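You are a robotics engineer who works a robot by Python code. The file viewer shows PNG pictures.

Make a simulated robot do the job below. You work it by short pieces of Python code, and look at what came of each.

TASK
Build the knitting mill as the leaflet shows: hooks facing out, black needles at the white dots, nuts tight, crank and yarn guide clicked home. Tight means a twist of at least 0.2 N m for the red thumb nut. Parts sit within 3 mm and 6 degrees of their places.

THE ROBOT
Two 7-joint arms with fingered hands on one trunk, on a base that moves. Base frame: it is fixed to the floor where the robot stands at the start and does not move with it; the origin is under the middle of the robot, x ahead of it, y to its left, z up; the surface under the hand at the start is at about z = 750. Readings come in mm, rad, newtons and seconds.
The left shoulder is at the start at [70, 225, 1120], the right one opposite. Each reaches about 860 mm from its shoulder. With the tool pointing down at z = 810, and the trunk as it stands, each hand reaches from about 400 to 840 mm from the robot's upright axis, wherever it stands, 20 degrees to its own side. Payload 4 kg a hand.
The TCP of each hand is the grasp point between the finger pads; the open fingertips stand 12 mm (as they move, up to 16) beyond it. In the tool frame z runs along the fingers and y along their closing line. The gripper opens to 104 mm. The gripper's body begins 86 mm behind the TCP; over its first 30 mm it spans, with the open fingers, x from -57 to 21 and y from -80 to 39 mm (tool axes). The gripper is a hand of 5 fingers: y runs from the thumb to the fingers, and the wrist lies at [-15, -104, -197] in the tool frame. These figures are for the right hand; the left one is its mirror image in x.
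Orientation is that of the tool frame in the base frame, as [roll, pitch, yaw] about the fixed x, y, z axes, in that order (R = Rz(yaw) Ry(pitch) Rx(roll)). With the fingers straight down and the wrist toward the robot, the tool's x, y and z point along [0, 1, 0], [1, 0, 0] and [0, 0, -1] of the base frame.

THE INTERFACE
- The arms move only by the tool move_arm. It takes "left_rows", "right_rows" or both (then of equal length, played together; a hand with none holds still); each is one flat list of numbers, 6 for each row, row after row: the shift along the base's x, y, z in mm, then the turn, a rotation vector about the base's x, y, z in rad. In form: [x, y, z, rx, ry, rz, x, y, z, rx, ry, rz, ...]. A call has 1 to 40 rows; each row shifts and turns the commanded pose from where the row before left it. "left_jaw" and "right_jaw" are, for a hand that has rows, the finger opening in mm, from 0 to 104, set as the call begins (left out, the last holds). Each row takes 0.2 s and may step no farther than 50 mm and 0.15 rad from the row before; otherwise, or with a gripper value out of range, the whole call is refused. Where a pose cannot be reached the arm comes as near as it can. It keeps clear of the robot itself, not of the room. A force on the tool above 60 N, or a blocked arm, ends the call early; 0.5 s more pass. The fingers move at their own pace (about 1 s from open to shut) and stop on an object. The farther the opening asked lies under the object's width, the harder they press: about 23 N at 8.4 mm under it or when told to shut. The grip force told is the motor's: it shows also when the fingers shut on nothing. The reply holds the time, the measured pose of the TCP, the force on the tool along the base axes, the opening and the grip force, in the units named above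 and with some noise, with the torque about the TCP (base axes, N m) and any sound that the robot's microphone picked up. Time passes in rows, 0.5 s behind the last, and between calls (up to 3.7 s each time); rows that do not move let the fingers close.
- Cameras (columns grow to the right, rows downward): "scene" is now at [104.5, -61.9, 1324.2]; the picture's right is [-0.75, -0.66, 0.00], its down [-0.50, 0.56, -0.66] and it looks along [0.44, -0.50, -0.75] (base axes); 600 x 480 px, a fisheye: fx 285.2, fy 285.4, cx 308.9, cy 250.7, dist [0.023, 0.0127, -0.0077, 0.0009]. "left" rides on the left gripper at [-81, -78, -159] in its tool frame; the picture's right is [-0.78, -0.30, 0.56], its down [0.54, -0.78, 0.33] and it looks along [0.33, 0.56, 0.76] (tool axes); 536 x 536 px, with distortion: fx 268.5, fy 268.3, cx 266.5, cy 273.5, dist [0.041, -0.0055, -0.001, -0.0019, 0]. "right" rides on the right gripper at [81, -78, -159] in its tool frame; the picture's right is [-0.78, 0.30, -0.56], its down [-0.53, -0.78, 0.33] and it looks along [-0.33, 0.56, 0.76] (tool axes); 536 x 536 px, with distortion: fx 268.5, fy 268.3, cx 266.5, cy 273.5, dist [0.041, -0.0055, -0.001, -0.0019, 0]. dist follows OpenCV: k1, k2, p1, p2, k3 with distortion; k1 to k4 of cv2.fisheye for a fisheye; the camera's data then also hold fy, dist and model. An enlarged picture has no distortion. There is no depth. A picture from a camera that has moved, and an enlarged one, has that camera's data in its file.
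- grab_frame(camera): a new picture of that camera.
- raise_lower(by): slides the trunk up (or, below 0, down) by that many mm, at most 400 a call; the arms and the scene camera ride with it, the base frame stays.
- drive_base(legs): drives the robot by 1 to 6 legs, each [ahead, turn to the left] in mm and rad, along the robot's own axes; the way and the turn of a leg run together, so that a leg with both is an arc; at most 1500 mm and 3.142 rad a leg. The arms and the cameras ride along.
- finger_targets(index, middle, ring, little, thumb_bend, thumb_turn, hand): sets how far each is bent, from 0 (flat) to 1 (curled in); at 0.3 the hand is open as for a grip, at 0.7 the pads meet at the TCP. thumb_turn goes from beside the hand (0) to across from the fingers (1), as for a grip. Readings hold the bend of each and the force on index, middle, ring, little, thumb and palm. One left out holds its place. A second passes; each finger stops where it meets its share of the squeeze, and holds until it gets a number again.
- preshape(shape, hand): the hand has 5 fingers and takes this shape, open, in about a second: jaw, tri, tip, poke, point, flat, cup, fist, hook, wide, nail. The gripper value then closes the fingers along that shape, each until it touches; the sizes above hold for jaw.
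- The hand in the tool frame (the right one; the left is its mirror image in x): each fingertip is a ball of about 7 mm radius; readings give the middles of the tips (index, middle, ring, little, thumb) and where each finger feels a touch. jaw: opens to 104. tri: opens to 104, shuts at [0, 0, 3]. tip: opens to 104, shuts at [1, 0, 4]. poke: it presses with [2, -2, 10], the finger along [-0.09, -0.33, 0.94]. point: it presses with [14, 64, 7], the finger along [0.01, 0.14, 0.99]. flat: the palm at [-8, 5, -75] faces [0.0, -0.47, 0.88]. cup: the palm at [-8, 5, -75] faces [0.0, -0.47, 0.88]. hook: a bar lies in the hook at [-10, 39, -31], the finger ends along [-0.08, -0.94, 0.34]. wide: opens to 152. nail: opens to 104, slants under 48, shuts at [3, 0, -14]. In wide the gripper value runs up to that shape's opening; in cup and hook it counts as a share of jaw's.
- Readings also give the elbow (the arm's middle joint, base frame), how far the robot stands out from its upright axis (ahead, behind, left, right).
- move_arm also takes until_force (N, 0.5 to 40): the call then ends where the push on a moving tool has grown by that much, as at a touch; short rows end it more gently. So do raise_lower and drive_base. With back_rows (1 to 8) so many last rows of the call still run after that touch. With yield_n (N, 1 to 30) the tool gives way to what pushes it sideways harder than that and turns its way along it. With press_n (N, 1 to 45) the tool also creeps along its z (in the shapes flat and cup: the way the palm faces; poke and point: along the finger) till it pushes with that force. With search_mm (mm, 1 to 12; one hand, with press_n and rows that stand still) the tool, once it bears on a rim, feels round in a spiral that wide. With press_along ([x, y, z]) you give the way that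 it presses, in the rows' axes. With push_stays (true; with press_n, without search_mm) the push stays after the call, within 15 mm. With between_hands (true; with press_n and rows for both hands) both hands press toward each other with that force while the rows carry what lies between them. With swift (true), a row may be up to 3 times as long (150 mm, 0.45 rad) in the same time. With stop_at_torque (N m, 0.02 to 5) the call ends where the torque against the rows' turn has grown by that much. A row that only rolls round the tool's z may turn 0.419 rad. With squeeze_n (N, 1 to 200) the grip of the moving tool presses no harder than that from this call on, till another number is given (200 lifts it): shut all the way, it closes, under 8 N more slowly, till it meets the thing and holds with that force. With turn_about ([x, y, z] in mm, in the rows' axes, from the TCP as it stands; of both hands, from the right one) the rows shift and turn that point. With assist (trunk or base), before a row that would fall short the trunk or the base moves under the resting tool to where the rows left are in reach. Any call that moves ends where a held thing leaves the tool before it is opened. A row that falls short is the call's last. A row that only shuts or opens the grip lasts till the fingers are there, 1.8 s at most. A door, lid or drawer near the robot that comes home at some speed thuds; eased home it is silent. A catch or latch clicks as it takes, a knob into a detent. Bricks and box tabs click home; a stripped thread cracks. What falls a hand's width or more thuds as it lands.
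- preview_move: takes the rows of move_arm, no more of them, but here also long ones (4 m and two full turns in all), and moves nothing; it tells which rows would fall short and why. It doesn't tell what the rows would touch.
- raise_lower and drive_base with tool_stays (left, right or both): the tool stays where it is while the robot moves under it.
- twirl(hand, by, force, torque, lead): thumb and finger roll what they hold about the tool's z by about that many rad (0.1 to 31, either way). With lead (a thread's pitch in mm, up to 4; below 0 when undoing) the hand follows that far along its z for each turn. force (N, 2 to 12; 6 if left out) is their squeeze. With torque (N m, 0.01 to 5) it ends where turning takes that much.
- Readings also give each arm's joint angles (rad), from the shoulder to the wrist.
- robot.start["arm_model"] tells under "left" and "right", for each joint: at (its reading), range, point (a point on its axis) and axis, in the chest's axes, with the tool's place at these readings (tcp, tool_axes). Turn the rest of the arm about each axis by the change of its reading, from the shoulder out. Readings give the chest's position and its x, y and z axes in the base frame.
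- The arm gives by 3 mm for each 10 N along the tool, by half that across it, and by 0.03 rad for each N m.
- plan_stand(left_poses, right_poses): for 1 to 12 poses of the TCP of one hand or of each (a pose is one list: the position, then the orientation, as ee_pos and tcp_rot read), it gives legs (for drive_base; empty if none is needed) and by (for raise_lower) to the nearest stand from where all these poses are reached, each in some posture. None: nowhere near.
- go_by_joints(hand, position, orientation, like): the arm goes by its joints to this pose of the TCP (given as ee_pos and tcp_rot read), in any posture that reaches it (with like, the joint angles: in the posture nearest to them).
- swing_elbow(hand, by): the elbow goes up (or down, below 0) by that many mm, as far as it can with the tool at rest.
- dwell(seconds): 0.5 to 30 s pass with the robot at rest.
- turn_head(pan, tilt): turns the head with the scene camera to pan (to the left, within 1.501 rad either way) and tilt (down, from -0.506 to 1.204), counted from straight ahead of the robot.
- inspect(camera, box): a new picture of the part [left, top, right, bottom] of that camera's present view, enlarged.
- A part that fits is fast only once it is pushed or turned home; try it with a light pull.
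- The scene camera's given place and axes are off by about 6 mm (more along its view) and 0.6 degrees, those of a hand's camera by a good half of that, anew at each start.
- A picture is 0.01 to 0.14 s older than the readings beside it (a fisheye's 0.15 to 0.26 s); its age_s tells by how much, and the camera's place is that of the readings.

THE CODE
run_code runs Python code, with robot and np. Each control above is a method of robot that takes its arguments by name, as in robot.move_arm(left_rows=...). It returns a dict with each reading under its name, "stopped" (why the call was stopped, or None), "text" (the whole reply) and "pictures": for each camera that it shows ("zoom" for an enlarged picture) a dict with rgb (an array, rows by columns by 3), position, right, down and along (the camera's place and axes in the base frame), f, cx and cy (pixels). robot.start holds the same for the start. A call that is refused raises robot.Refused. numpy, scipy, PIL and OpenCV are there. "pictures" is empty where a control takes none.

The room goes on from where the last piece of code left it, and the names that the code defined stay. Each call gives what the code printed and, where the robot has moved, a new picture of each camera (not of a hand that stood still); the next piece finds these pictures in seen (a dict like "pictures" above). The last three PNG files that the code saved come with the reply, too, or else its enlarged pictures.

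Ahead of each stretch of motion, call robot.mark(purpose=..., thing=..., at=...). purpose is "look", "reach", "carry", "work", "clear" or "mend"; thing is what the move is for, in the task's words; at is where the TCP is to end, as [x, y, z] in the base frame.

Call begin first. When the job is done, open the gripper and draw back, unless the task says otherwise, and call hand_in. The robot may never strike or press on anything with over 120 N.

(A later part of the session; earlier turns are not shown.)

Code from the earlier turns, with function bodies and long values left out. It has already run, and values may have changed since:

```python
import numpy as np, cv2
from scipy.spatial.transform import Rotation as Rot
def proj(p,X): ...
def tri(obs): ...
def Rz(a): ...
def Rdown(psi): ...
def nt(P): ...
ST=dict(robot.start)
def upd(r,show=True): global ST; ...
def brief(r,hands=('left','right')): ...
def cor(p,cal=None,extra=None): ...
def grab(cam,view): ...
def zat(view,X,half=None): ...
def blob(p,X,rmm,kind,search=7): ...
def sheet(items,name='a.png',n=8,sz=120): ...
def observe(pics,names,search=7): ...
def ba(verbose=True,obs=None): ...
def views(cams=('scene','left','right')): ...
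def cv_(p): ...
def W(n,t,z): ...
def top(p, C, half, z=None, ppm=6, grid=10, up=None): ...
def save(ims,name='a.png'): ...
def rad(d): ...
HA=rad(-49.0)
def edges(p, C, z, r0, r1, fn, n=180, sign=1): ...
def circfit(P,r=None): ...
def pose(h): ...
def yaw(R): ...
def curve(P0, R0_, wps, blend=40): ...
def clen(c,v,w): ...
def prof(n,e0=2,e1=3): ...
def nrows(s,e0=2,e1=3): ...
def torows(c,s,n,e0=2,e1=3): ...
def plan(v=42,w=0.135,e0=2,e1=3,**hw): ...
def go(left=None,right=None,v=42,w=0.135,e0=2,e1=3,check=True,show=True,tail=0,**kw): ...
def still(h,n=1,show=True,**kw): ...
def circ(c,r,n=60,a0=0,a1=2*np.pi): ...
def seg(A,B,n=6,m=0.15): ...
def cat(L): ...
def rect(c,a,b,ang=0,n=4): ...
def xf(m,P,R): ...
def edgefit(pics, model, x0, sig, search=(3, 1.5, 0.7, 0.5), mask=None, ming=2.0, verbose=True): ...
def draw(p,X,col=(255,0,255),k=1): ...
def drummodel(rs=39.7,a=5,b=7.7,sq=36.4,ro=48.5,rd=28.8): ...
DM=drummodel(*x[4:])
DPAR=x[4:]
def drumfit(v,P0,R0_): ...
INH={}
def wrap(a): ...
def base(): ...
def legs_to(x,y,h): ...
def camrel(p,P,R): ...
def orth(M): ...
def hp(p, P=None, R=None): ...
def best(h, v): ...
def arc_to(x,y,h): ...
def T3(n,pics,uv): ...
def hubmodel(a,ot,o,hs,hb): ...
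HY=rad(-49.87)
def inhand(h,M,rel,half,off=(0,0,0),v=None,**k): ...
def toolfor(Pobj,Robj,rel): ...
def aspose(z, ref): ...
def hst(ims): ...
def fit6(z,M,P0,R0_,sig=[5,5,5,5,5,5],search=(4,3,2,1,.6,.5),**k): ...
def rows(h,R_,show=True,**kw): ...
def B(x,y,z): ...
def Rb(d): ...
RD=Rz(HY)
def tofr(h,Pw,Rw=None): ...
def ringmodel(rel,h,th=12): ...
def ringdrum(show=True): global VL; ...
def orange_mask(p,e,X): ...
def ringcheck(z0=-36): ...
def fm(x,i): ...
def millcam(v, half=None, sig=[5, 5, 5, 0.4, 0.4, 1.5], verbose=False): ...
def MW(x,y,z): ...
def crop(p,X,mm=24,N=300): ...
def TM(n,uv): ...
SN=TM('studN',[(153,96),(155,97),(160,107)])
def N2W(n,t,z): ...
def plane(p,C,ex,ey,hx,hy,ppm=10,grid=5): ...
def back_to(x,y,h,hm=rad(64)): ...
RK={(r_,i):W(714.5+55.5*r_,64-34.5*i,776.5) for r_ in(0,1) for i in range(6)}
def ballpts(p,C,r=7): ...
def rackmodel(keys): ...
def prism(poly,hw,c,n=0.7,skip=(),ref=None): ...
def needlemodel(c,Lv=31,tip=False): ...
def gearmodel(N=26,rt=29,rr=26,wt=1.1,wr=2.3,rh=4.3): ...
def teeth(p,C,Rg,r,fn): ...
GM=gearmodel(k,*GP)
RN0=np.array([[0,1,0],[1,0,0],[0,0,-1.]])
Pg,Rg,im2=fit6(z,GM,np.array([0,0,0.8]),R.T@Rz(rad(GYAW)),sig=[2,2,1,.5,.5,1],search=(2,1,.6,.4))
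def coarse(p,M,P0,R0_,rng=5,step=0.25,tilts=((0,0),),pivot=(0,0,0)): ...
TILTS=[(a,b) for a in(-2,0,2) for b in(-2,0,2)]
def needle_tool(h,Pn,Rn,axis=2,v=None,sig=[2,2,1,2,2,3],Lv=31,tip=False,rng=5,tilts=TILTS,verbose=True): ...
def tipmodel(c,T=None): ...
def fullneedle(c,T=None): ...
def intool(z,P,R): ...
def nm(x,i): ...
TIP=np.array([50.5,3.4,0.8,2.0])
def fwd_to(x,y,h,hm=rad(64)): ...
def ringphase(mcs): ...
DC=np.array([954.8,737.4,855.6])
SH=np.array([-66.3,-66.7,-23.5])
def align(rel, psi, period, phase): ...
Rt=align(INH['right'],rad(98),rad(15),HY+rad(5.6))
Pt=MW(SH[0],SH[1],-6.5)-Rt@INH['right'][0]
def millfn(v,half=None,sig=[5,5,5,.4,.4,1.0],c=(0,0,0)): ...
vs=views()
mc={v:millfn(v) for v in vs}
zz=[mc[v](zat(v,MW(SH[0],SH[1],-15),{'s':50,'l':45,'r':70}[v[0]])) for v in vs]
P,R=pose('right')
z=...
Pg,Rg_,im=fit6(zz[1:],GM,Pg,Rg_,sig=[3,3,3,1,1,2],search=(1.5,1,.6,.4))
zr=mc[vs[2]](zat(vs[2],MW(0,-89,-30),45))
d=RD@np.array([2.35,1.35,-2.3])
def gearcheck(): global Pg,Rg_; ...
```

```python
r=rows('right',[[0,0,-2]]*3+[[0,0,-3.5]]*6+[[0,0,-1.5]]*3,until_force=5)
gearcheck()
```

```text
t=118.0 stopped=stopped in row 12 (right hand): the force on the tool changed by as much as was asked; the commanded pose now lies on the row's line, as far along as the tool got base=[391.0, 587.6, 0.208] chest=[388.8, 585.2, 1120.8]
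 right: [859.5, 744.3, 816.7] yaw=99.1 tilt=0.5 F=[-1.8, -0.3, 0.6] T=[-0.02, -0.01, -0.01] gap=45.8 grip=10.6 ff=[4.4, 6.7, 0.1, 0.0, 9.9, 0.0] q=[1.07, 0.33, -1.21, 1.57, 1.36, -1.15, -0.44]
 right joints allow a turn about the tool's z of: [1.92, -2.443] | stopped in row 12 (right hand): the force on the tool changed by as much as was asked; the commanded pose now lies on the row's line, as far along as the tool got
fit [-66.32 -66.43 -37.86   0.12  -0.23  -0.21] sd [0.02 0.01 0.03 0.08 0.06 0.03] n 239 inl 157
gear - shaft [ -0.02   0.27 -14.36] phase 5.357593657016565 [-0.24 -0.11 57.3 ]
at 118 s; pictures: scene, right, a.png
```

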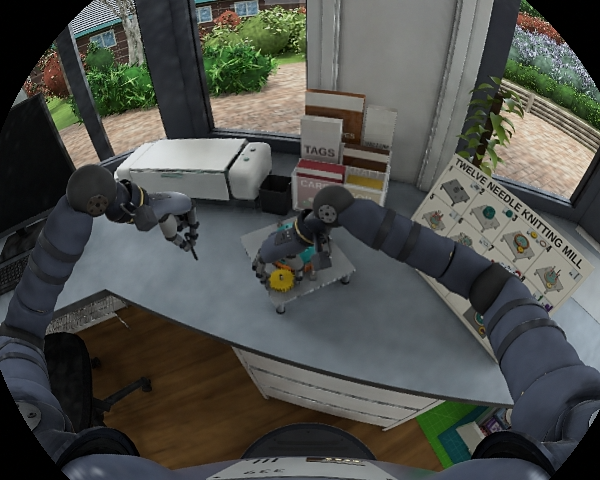

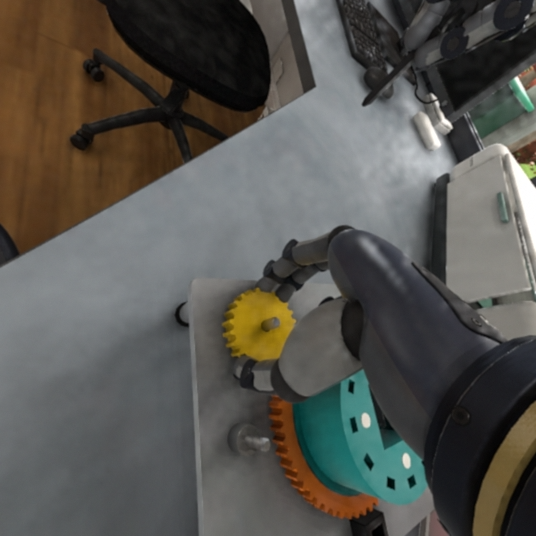

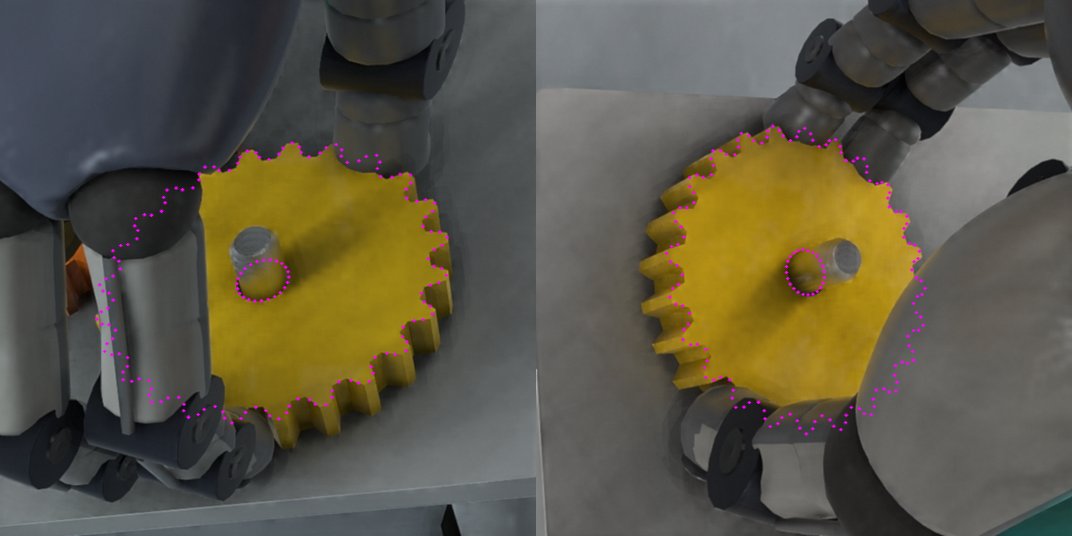

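```python
PARK={'right':lambda:(B(480,-205,950),Rb(28)),'left':lambda:(B(480,205,950),Rb(-28))}
robot.mark(purpose='clear',thing='yellow gear',at=PARK['right']()[0].tolist())
r=still('right',1,jaw=66,show=False)
P,R=pose('right')
r=go(right=[(P+[0,0,95],None,30),PARK['right']()],e0=3,w=0.14)
RS=DPAR[0]
def slotpose(k,h_):  # needle pose (shoulder) in the mill frame, foot h_ above the drum's top
    a=k*np.pi/6;return Rz(a)@np.array([RS,0,TIP[0]+TIP[1]+h_]),Rz(a)
def own_needle(h,v=None,rel=None,wide=False):
    v=v or views((h,))[0];P,R=pose(h);Pn,Rn=rel or INH[h]
    z=hp(zat(v,P+R@(Pn+Rn@[0,0,-18]),48));M=fullneedle(Rn.T@(z['position']-Pn))
    T=[(a,b) for a in range(-6,7,2) for b in range(-6,7,2)] if wide else TILTS
    P1,R1,s=coarse(z,M,Pn,Rn,3,tilts=T,pivot=(0,0,-10))
    y0=(ST[h+'_fingertips'][0][1]+ST[h+'_fingertips'][4][1])/2+0.5
    d=P1-z['position'];P1=z['position']+d*(Pn[2]-z['position'][2])/d[2]
    return fit6(z,M,P1,R1,sig=[1,1,1,2,2,6],search=(1,.6,.4,.3),ming=1)
Pn,Rn,im=own_needle('left');print(INH['left'][0],Pn,(Rn*57.3).round(1).tolist())
Ps,Rs=slotpose(0,7);Pt,Rt=toolfor(MW(*Ps),RD@Rs,INH['left']);print(Pt,np.degrees(yaw(Rt)))
robot.mark(purpose='carry',thing='black needle',at=(Pt-[0,0,38]).tolist())
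r=go(left=[(Pt+[0,0,45],Rt),(Pt,None)],v=36,w=0.11)
def needle_mill(h,k,use=None):
    vs=views();P,R=pose(h);Pn=RD.T@(P+R@INH[h][0]-DC);Rn=RD.T@R@INH[h][1];zz=[];ims=[]
    for v in vs:
        if use and v[0] not in use: continue
        f=millfn(v);z=f(zat(v,MW(*(Pn+Rn@[0,0,-22])),{'s':50}.get(v[0],50)));zz.append(z);ims.append(f.im);print(v,f.Pd)
    return zz,ims,Pn,Rn
zz,ims,Pn,Rn=needle_mill('left',0)
save([draw(z,xf(fullneedle(Rn.T@(z['position']-Pn)),Pn,Rn)[0]) for z in zz]);save(ims,'b.png')
```

```text
t=122.4 stopped=None base=[391.0, 587.6, 0.208] chest=[389.1, 585.2, 1120.8]
 right: [901.5, 487.2, 949.6] yaw=40.1 tilt=0.4 F=[0.2, -0.4, 0.4] T=[0.0, 0.04, -0.01] gap=67.0 grip=0.0 ff=[0.0, 0.0, 0.0, 0.1, 0.1, 0.0] q=[1.09, 1.08, -0.91, 2.19, 1.2, -1.32, 0.52]
 right joints allow a turn about the tool's z of: [2.618, -3.491]
fit [-0.95 -0.17 -8.71  0.02  0.01 -2.4 ] sd [0.18 0.18 0.33 0.08 0.07 0.22] n 211 inl 191
[-1.   -0.26 -7.73] [-0.95 -0.17 -8.71] [[-5.6, 57.0, 1.2], [57.0, 5.5, 0.4], [0.3, 1.3, -57.3]]
[981.48 707.61 908.79] -41.92034343217865
t=125.1 stopped=None base=[391.0, 587.6, 0.208] chest=[389.3, 585.6, 1120.8]
 left: [983.2, 705.7, 910.4] yaw=-41.7 tilt=1.2 F=[0.4, -0.1, 0.4] T=[0.03, 0.01, -0.02] gap=0.0 grip=14.1 ff=[14.0, 0.1, 0.1, 0.1, 13.7, 0.0] q=[1.08, 0.26, -0.85, 1.47, 0.99, -1.37, -0.05]
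 left joints allow a turn about the tool's z of: [1.396, -1.571]
s45 [953.77 736.64 856.48]
l45 [955.8  738.51 853.68]
r45 [954.89 737.3  856.78]
at 125 s; pictures: scene, right, left, a.png, b.png
```

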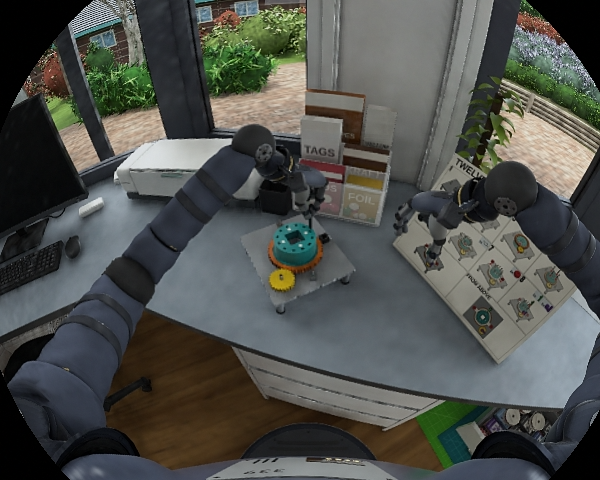

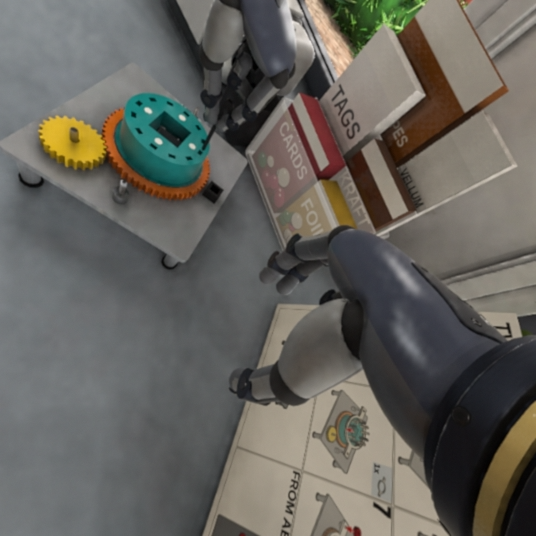

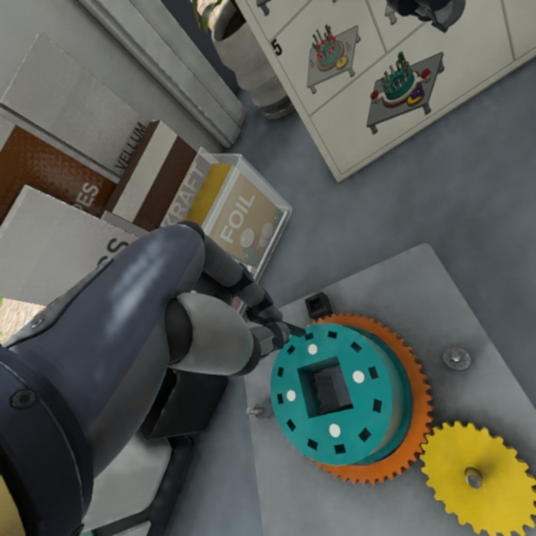

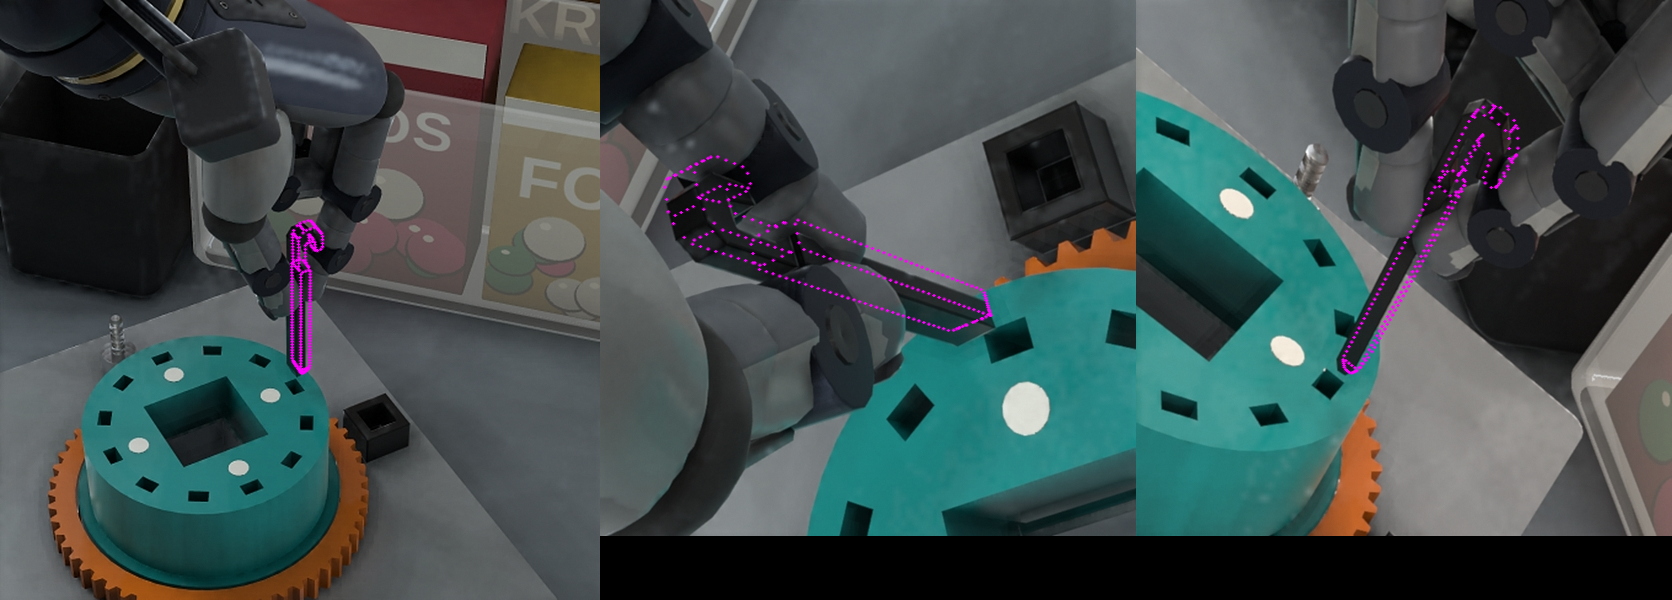

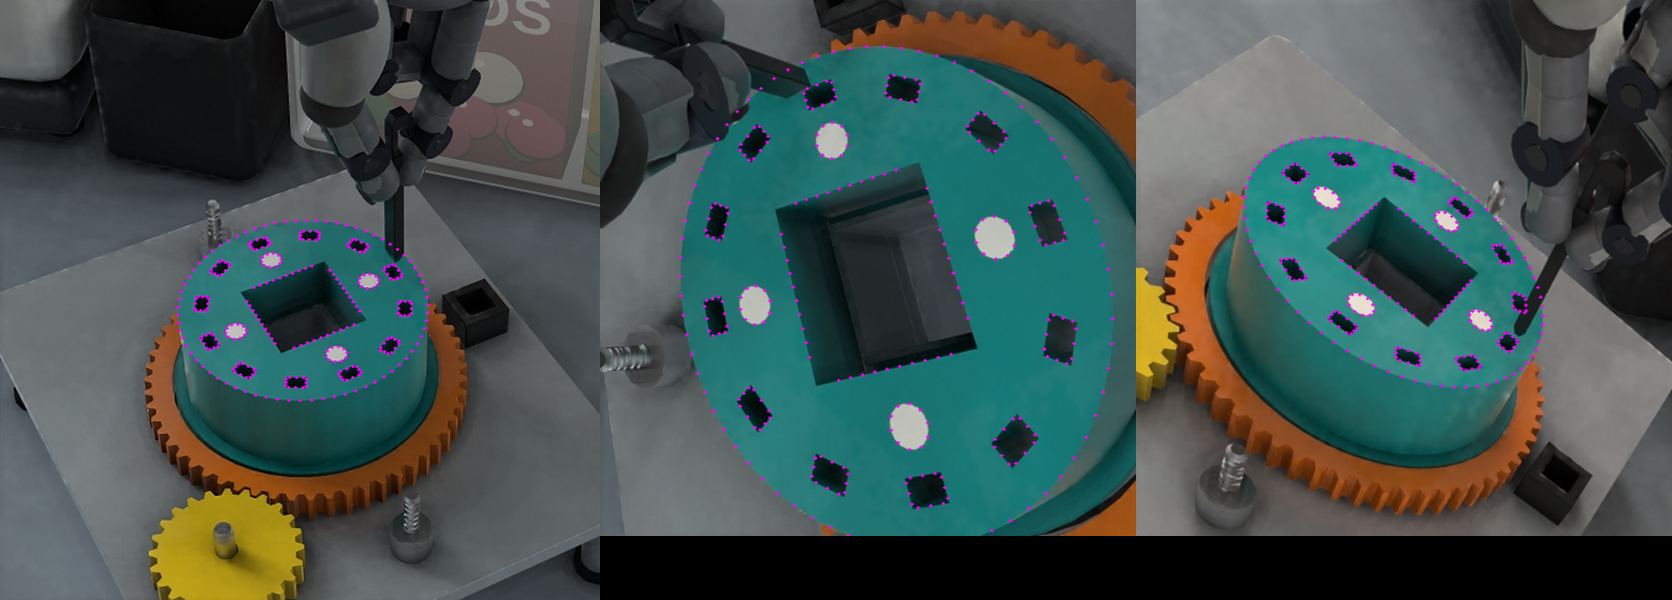

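```python
def joint_needle(zz,Pn,Rn,k,freetip=False):
    obs=[];mid=np.array([0,0,-25.])
    for z in zz:
        M=fullneedle(Rn.T@(z['position']-Pn));P1,R1,s=coarse(z,M,Pn,Rn,4,0.25)
        obs.append((z,*proj(z,P1+R1@mid)))
    X,e=tri(obs);print('coarse',X-Rn@mid-Pn,e)
    if e.max()>1.0 and len(obs)>2:
        c=[tri(obs[:i]+obs[i+1:]) for i in range(len(obs))];X,e=min(c,key=lambda t:t[1].max()+0.1*np.linalg.norm(t[0]-Rn@mid-Pn));print('pair',X-Rn@mid-Pn,e)
    P1=X-Rn@mid
    def nm(x,i):
        R=Rot.from_rotvec(rad(x[3:6])).as_matrix()@Rn
        return xf(fullneedle(Rn.T@(zz[i]['position']-P1),x[6:] if freetip else None),x[:3],R)
    x=edgefit(zz,nm,np.r_[P1,0,0,0,TIP] if freetip else np.r_[P1,0,0,0],[2,2,2,2,2,4]+([1,1,.3,.3] if freetip else []),search=(1.2,.8,.5,.4),ming=1)
    R=Rot.from_rotvec(rad(x[3:6])).as_matrix()@Rn;T=x[6:] if freetip else TIP
    foot=x[:3]+R@[0,0,-T[0]-T[1]];Q=Rz(k*np.pi/6);d=Q.T@foot-[RS,0,0]
    print('foot off (radial,tangential,height)',d,'rot err deg',np.degrees(Rot.from_matrix(Q.T@R).as_rotvec()))
    im=hst([draw(c,nm(x,i)[0]) for i,c in enumerate([crop(z,x[:3]+R@[0,0,-22],42,480) for z in zz])])
    return x[:3],R,foot,im,T
Pf,Rf,foot,im,T=joint_needle(zz,Pn,Rn,0,True);save([im])
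```

```text
coarse [-1.43  1.22 -2.  ] [0.46 0.42 0.27]
fit [40.51  0.72 61.47  0.78 -0.51  4.35 52.67  2.81  0.84  2.27] sd [0.01 0.02 0.03 0.04 0.02 0.14 0.09 0.14 0.06 0.1 ] n 658 inl 362
foot off (radial,tangential,height) [1.29 1.37 6.01] rot err deg [ 0.65 -0.65  4.56]
at 125 s; pictures: a.png
```

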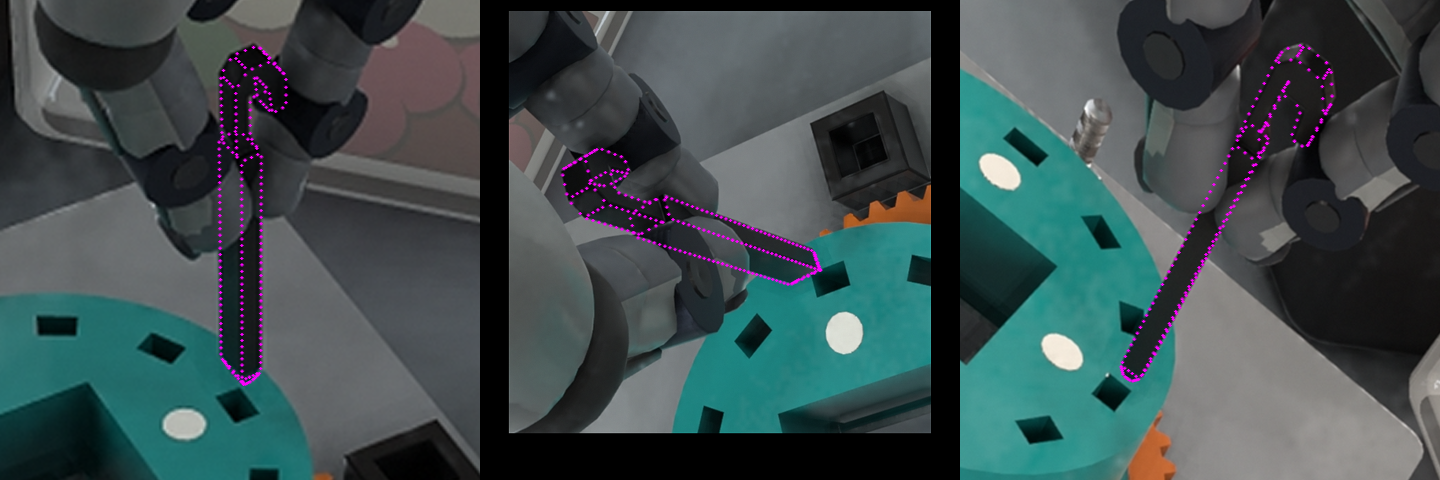

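```python
TIP=np.array([52.5,2.9,0.84,2.2])
def insert(h,k,Rf,foot,depth=34,gain=(1,1,.8),uf=4):
    Q=Rz(k*np.pi/6);e=Rot.from_matrix(Q@Rf.T).as_rotvec()*np.array(gain);rv=RD@e
    P,R=pose(h);arm=R@(INH[h][0]+INH[h][1]@[0,0,-TIP[0]-TIP[1]])
    d=RD@(Q@[RS,0,0]-foot);hgt=foot[2];d[2]=0
    d=d+arm-Rot.from_rotvec(rv).apply(arm);dz=max(0,min(hgt-2.5,4))
    R_=[[*(d*.6+[0,0,-dz*.4]),*(rv*.6)],[*(d*.4+[0,0,-dz*.6]),*(rv*.4)]]
    rest=hgt-dz+5;n=int(np.ceil(rest/2.2));R_+=[[0,0,-rest/n]]*n
    n=int(np.ceil((depth-5)/4.5));R_+=[[0,0,-(depth-5)/n]]*n
    z0=P[2];r=rows(h,R_,until_force=uf);print('went down',round(z0-r[h+'_ee_pos'][2],1),'depth about',round(z0-r[h+'_ee_pos'][2]-hgt,1))
    return r
r=insert('left',0,Rf,foot)
vs=views();save([zat(v,MW(RS,0,20),50)['rgb'] for v in vs])
```

```text
t=128.1 stopped=None base=[391.0, 587.6, 0.208] chest=[389.3, 585.7, 1120.8]
 left: [982.5, 706.8, 870.0] yaw=-45.8 tilt=0.6 F=[-0.3, -0.7, 0.1] T=[-0.01, -0.01, 0.01] gap=0.4 grip=14.4 ff=[14.3, 0.0, 0.0, 0.1, 13.4, 0.1] q=[1.02, 0.27, -0.87, 1.42, 1.02, -1.31, -0.17]
 left joints allow a turn about the tool's z of: [1.222, -1.745]
went down 40.4 depth about 34.4
at 128 s; pictures: scene, left, a.png
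```

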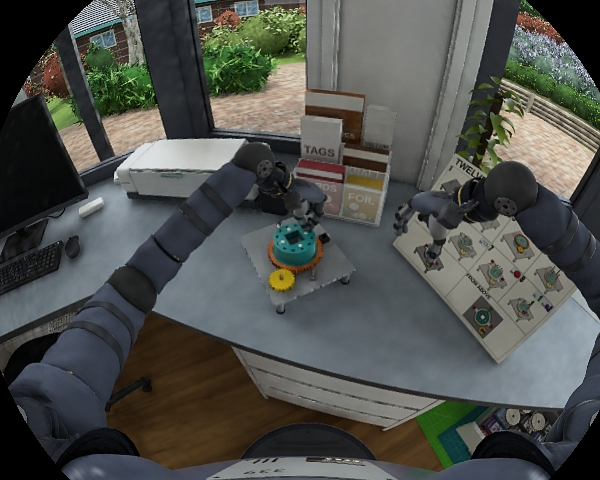

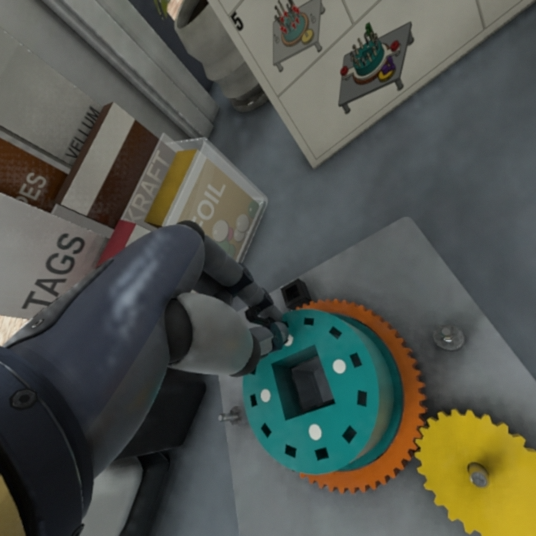

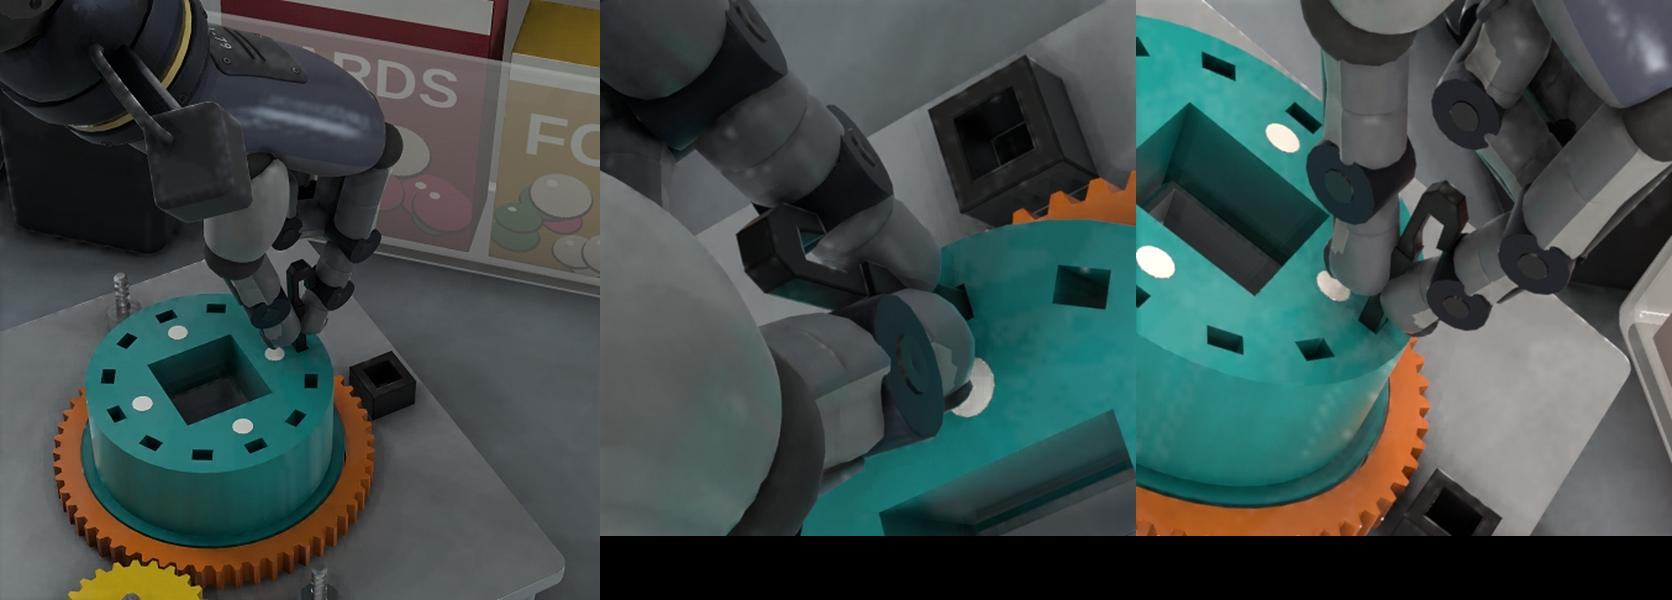

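```python
robot.mark(purpose='clear',thing='black needle',at=PARK['left']()[0].tolist())
r=still('left',2,jaw=24,show=False)
P,R=pose('left')
r=go(left=[(P+[0,0,70],None,25),PARK['left']()],e0=4,w=0.13)
def seated(k,h0=None,vs=None,mc=None,rng=5):
    vs=vs or views();mc=mc or {v:millfn(v) for v in vs};Q=Rz(k*np.pi/6)
    zz=[mc[v](zat(v,MW(*(Q@[RS,0,15])),50 if v[0]=='s' else 45)) for v in vs]
    best_=None
    for hs in (np.arange(0,24,0.5) if h0 is None else np.arange(h0-rng,h0+rng,0.5)):
        s=sum(coarse(z,needlemodel(Q.T@z['position']-[RS,0,hs],max(2,hs-1)),Q@[RS,0,hs],Q,0.5,0.25)[2] for z in zz)
        if best_ is None or s>best_[0]: best_=(s,hs)
    hs=best_[1]
    def nm(x,i): return xf(needlemodel(Q.T@zz[i]['position']-[RS,0,hs],max(2,hs-1)),x[:3],Rot.from_rotvec(rad(x[3:])).as_matrix()@Q)
    x=edgefit(zz,nm,np.r_[Q@[RS,0,hs],0,0,0],[.5,.5,1,1,1,4],search=(.8,.5,.4),ming=1,verbose=False)
    print('slot',k,'shoulder',Q.T@x[:3]-[RS,0,0],'rot',x[3:],'score',round(best_[0],2))
    return hst([draw(crop(z,Q@[RS,0,15],28,320),nm(x,i)[0]) for i,z in enumerate(zz)])
save([seated(0)])
```

```text
t=132.6 stopped=None base=[391.0, 587.6, 0.208] chest=[389.4, 585.8, 1121.0]
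 left: [814.8, 884.2, 948.1] yaw=-15.9 tilt=0.3 F=[0.0, 0.2, 0.0] T=[-0.01, 0.03, 0.05] gap=24.3 grip=0.0 ff=[0.1, 0.0, 0.1, 0.0, 0.1, 0.0] q=[0.8, 0.9, -0.53, 2.2, 1.09, -1.55, 0.43]
 left joints allow a turn about the tool's z of: [3.491, -2.269]
slot 0 shoulder [ 0.15 -0.18 17.64] rot [-0.45  0.98  1.18] score 8.86
at 133 s; pictures: scene, left, a.png
```

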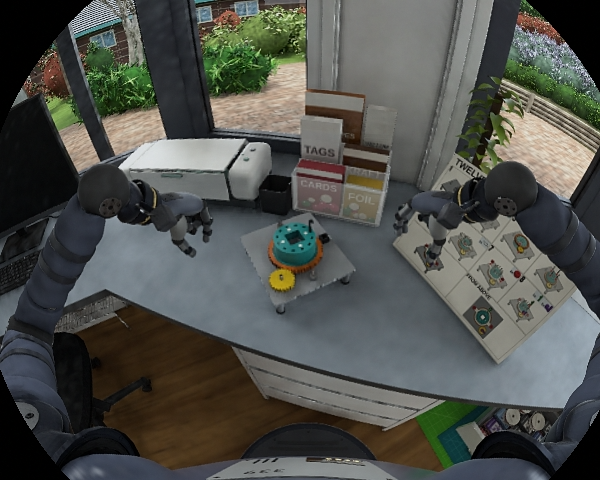

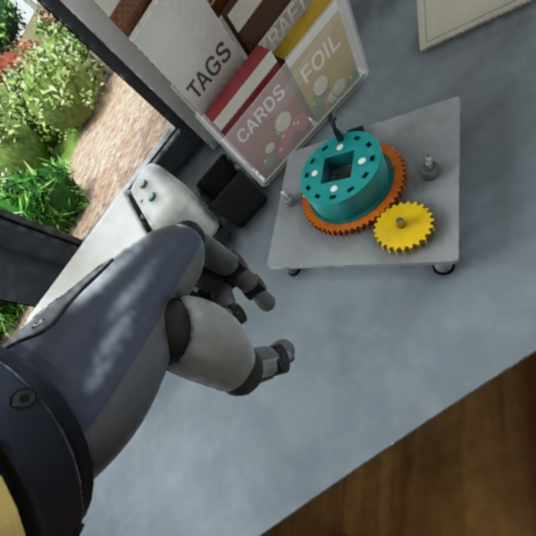

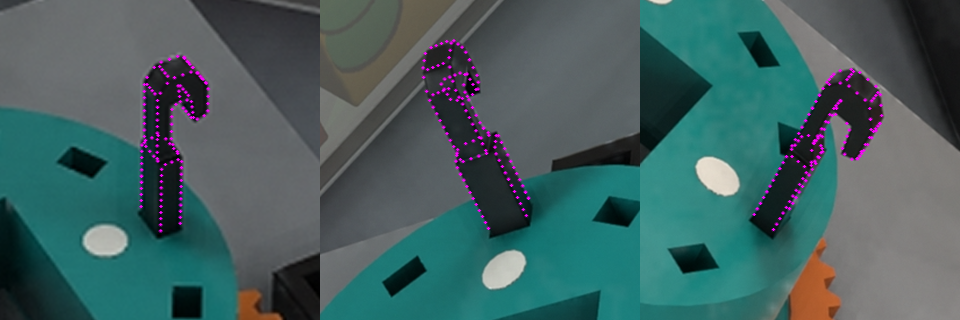

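```python
def go2(left=None,right=None,delay={},v=42,w=0.135,e0=2,e1=3,show=True,**kw):
    rs={h:plan(v,w,e0,e1,**{h:wp})[h] for h,wp in(('left',left),('right',right)) if wp}
    rs={h:np.vstack([np.zeros((delay.get(h,0),6)),r_]) for h,r_ in rs.items()};n=max(len(r_) for r_ in rs.values())
    args={h+'_rows':np.vstack([r_,np.zeros((n-len(r_),6))]).ravel().round(5).tolist() for h,r_ in rs.items()}
    t=robot.preview_move(**args)['text']
    if not t.startswith('every row is in reach'): print('PREVIEW:',t);raise RuntimeError('preview')
    r=upd(robot.move_arm(**args,**kw),False)
    if show: brief(r,list(rs))
    return r
ZSH=35.0
def hover(key): return [(RK[key]+[0,0,112],Rdown(HA)),(RK[key]+[0,0,74],None)]
def pick_down(h,key):
    P0,R0_=tofr(h,RK[key]+[0,0,ZSH],Rz(HA))
    Pn,Rn,im1=needle_tool(h,P0,R0_,sig=[2,2,.7,2,2,3],Lv=32,verbose=False)
    c=Pn+Rn@[0,0,-10];print('seen at',Pn,'expected',P0)
    if np.linalg.norm((Pn-P0)[:2])>5: save([im1]);raise RuntimeError('needle not where expected')
    P,R=pose(h);d=R@np.array([c[0],c[1]+0.5,Pn[2]+6.5])
    r=go(**{h:[(P+[d[0],d[1],-10],Rdown(HA),8),(P+d,None)]},v=15,show=False,check=False)
    dz=P[2]-r[h+'_ee_pos'][2];z=Pn[2]-(dz-d[2])/2
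    Pn,Rn,im2=needle_tool(h,np.array([0,-.5,z]),RN0,sig=[2,2,.7,2,2,3],Lv=32,verbose=False)
    c=Pn+Rn@[0,0,-10];print('at grip height',c,'F',r[h+'_ft_force'],r[h+'_finger forces'])
    return c,[im1,im2]
XT={'left':-1.0,'right':1.0}
def pick_close(h,c):
    if abs(c[0])>4 or abs(c[1])>5: raise RuntimeError('off centre')
    P,R=pose(h);d=R@np.array([c[0]-XT[h]*0.7,c[1]+0.5,0])
    r=rows(h,[d,[0,0,0],[0,0,0],[0,0,0]],jaw=0,squeeze_n=14,show=False)
    print('closed',r[h+'_finger forces'],r[h+'_fingertips'][0],r[h+'_fingertips'][4],'touch',r[h+'_touch'][0],r[h+'_touch'][4],'F',r[h+'_ft_force'])
    INH[h]=(np.array([XT[h]*0.7,-.4,c[2]-10.]),RN0.copy())
    if min(r[h+'_finger forces'][0],r[h+'_finger forces'][4])<4: raise RuntimeError('no grip')
def liftpath(h):
    P,R=pose(h);return [(P+[0,0,75],None,30),PARK[h]()]
def pullout(h):
    r=rows(h,[[0,0,3],[0,0,6],[0,0,8],[0,0,9]],show=False)
PA=W(15,-15,0)
robot.mark(purpose='reach',thing='black needle',at=(RK[1,1]+[0,0,29]).tolist())
r=upd(robot.drive_base(legs=back_to(PA[0],PA[1],HA)));print(nt(np.array(r['chest position'])))
r=upd(robot.preshape(shape='tip',hand='right'),False)
r=go(left=hover((1,1)),left_jaw=24)
c,ims=pick_down('left',(1,1));save(ims)
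```

```text
t=142.8 stopped=None base=[-2.1, -11.5, -0.877] chest=[-1.6, -8.9, 1122.4]
 left: [462.6, -247.0, 947.5] yaw=-78.0 tilt=0.1 F=[-0.5, 0.6, -0.2] T=[-0.01, 0.03, -0.03] gap=24.3 grip=0.0 ff=[0.0, 0.1, 0.1, 0.1, 0.1, 0.1] q=[0.8, 0.9, -0.53, 2.2, 1.09, -1.55, 0.43]
 right: [148.6, -508.8, 949.6] yaw=-22.4 tilt=0.2 F=[-0.1, 0.2, 0.3] T=[-0.01, -0.02, 0.01] gap=67.0 grip=0.1 ff=[0.0, 0.1, 0.0, 0.0, 0.0, 0.0] q=[1.09, 1.08, -0.91, 2.19, 1.19, -1.32, 0.54]
[   5.67   -7.05 1122.4 ]
t=146.7 stopped=None base=[-2.2, -11.5, -0.877] chest=[-2.1, -9.0, 1122.4]
 left: [525.0, -564.1, 852.4] yaw=-49.1 tilt=0.2 F=[-0.7, 0.0, 0.5] T=[0.02, 0.03, 0.01] gap=24.3 grip=0.1 ff=[0.1, 0.1, 0.0, 0.0, 0.1, 0.0] q=[1.22, -0.01, -0.87, 0.7, 0.45, -1.16, 0.6]
 left joints allow a turn about the tool's z of: [0.698, -0.524]
seen at [ 1.84 -0.3  40.5 ] expected [ 3.2  -0.24 40.91]
at grip height [-1.66 -0.67  2.58] F [-0.8, 0.8, 0.5] [0.0, 0.0, 0.1, 0.0, 0.0, 0.0]
at 150 s; pictures: scene, right, left, a.png
```

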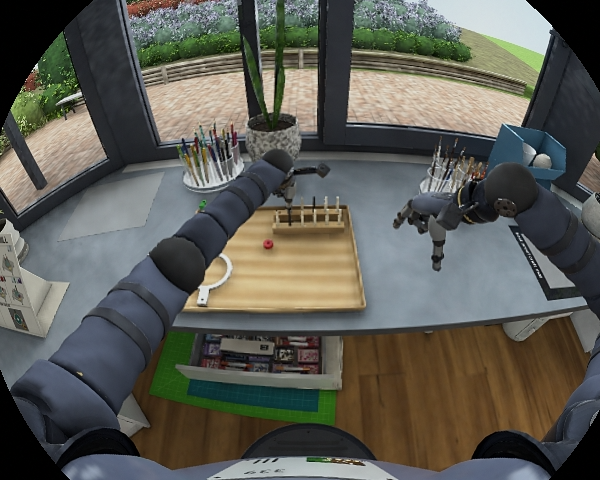

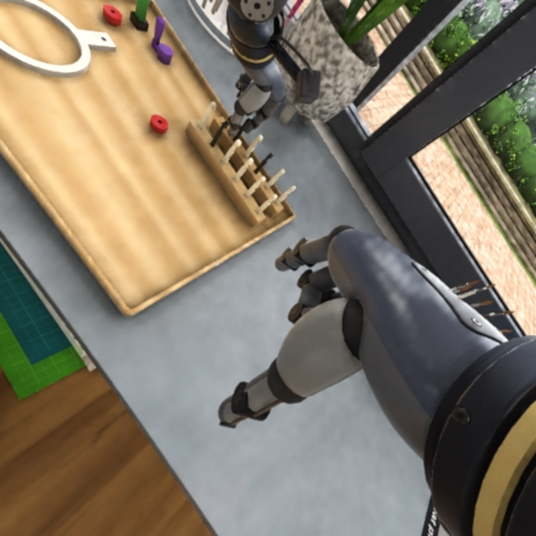

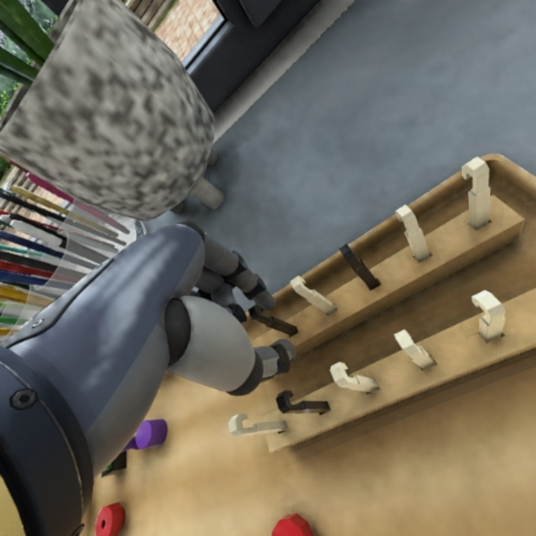

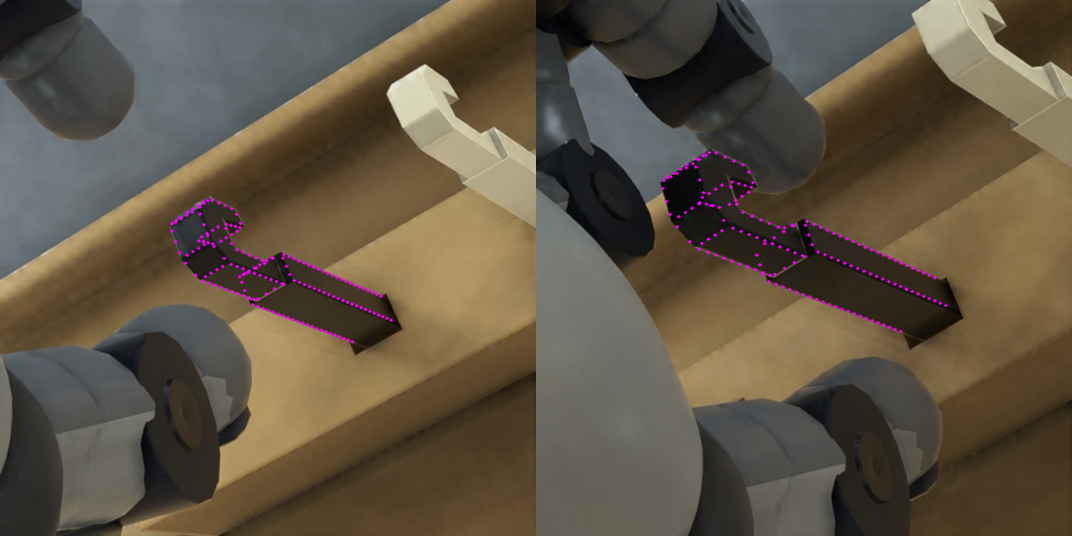

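```python
def planp(h,wp,pre=(),v=42,w=0.135,e0=2,e1=3):
    P,R=pose(h);pre=np.array([list(a)+[0]*(6-len(a)) for a in pre],float).reshape(-1,6)
    c=curve(P+pre[:,:3].sum(0),R,wp);s=clen(c,v,w)
    return np.vstack([pre,torows(c,s,nrows(s[-1],e0,e1),e0,e1)])
def go2(left=None,right=None,pre={},v=42,w=0.135,e0=2,e1=3,show=True,**kw):
    rs={h:planp(h,wp,pre.get(h,()),v,w,e0,e1) for h,wp in(('left',left),('right',right)) if wp}
    n=max(len(r_) for r_ in rs.values())
    args={h+'_rows':np.vstack([r_,np.zeros((n-len(r_),6))]).ravel().round(5).tolist() for h,r_ in rs.items()}
    t=robot.preview_move(**args)['text']
    if not t.startswith('every row is in reach'): print('PREVIEW:',t);raise RuntimeError('preview')
    r=upd(robot.move_arm(**args,**kw),False)
    if show: brief(r,list(rs))
    return r
PULL=[[0,0,3],[0,0,6],[0,0,8],[0,0,10]]
def inneedle(h):
    Pn,Rn,im=own_needle(h,wide=True);INH[h]=(Pn,Rn)
    print(h,'needle in hand',Pn,'rot',np.degrees(Rot.from_matrix(RN0.T@Rn).as_rotvec()));return im
pick_close('left',c)
robot.mark(purpose='carry',thing='black needle',at=PARK['left']()[0].tolist())
r=go2(left=liftpath('left'),pre={'left':PULL})
im0=inneedle('left')
robot.mark(purpose='reach',thing='black needle',at=(RK[1,3]+[0,0,29]).tolist())
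r=go(right=hover((1,3)),right_jaw=24);print(r['right_fingertips'])
c,ims=pick_down('right',(1,3));save([im0]+ims)
```

```text
closed [12.8, 0.0, 0.0, 0.0, 13.3, 0.0] [-0.9, 4.6, 5.0] [0.1, -8.8, 1.5] touch [-1.6, 1.1, 3.5] [-0.2, -4.1, 1.6] F [-1.1, -0.3, -0.1]
t=157.7 stopped=None base=[-2.2, -11.5, -0.877] chest=[-1.9, -8.9, 1122.1]
 left: [463.0, -243.4, 949.0] yaw=-77.8 tilt=0.1 F=[-0.4, 0.2, 0.0] T=[0.01, 0.03, -0.01] gap=1.4 grip=14.2 ff=[13.1, 0.0, 0.0, 0.0, 12.9, 0.1] q=[0.78, 0.9, -0.51, 2.2, 1.1, -1.56, 0.42]
 left joints allow a turn about the tool's z of: [3.491, -2.618]
fit [-1.44 -1.18 -9.44 -1.46  1.19  5.69] sd [0.18 0.18 0.33 0.07 0.07 0.24] n 218 inl 195
left needle in hand [-1.44 -1.18 -9.44] rot [-0.71  0.64 -5.69]
t=161.1 stopped=None base=[-2.2, -11.5, -0.877] chest=[-1.9, -8.6, 1122.8]
 right: [477.1, -607.6, 849.7] yaw=-48.7 tilt=0.3 F=[0.5, 0.2, 0.8] T=[0.01, 0.01, -0.01] gap=23.8 grip=0.0 ff=[0.1, 0.0, 0.0, 0.0, 0.0, 0.0] q=[1.37, -0.05, -1.3, 0.57, 0.83, -1.02, 0.69]
 right joints allow a turn about the tool's z of: [0.349, -0.524]
[[-0.2, 19.0, 4.0], [-8.5, -3.9, -47.1], [-25.5, -5.9, -54.8], [-35.7, -8.7, -62.0], [0.4, -19.7, 2.5]]
seen at [-1.61  0.41 39.05] expected [-0.87 -1.75 38.19]
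at grip height [ 1.48 -0.04  3.57] F [0.2, 1.2, 0.7] [0.0, 0.1, 0.0, 0.0, 0.1, 0.1]
at 163 s; pictures: scene, right, left, a.png
```

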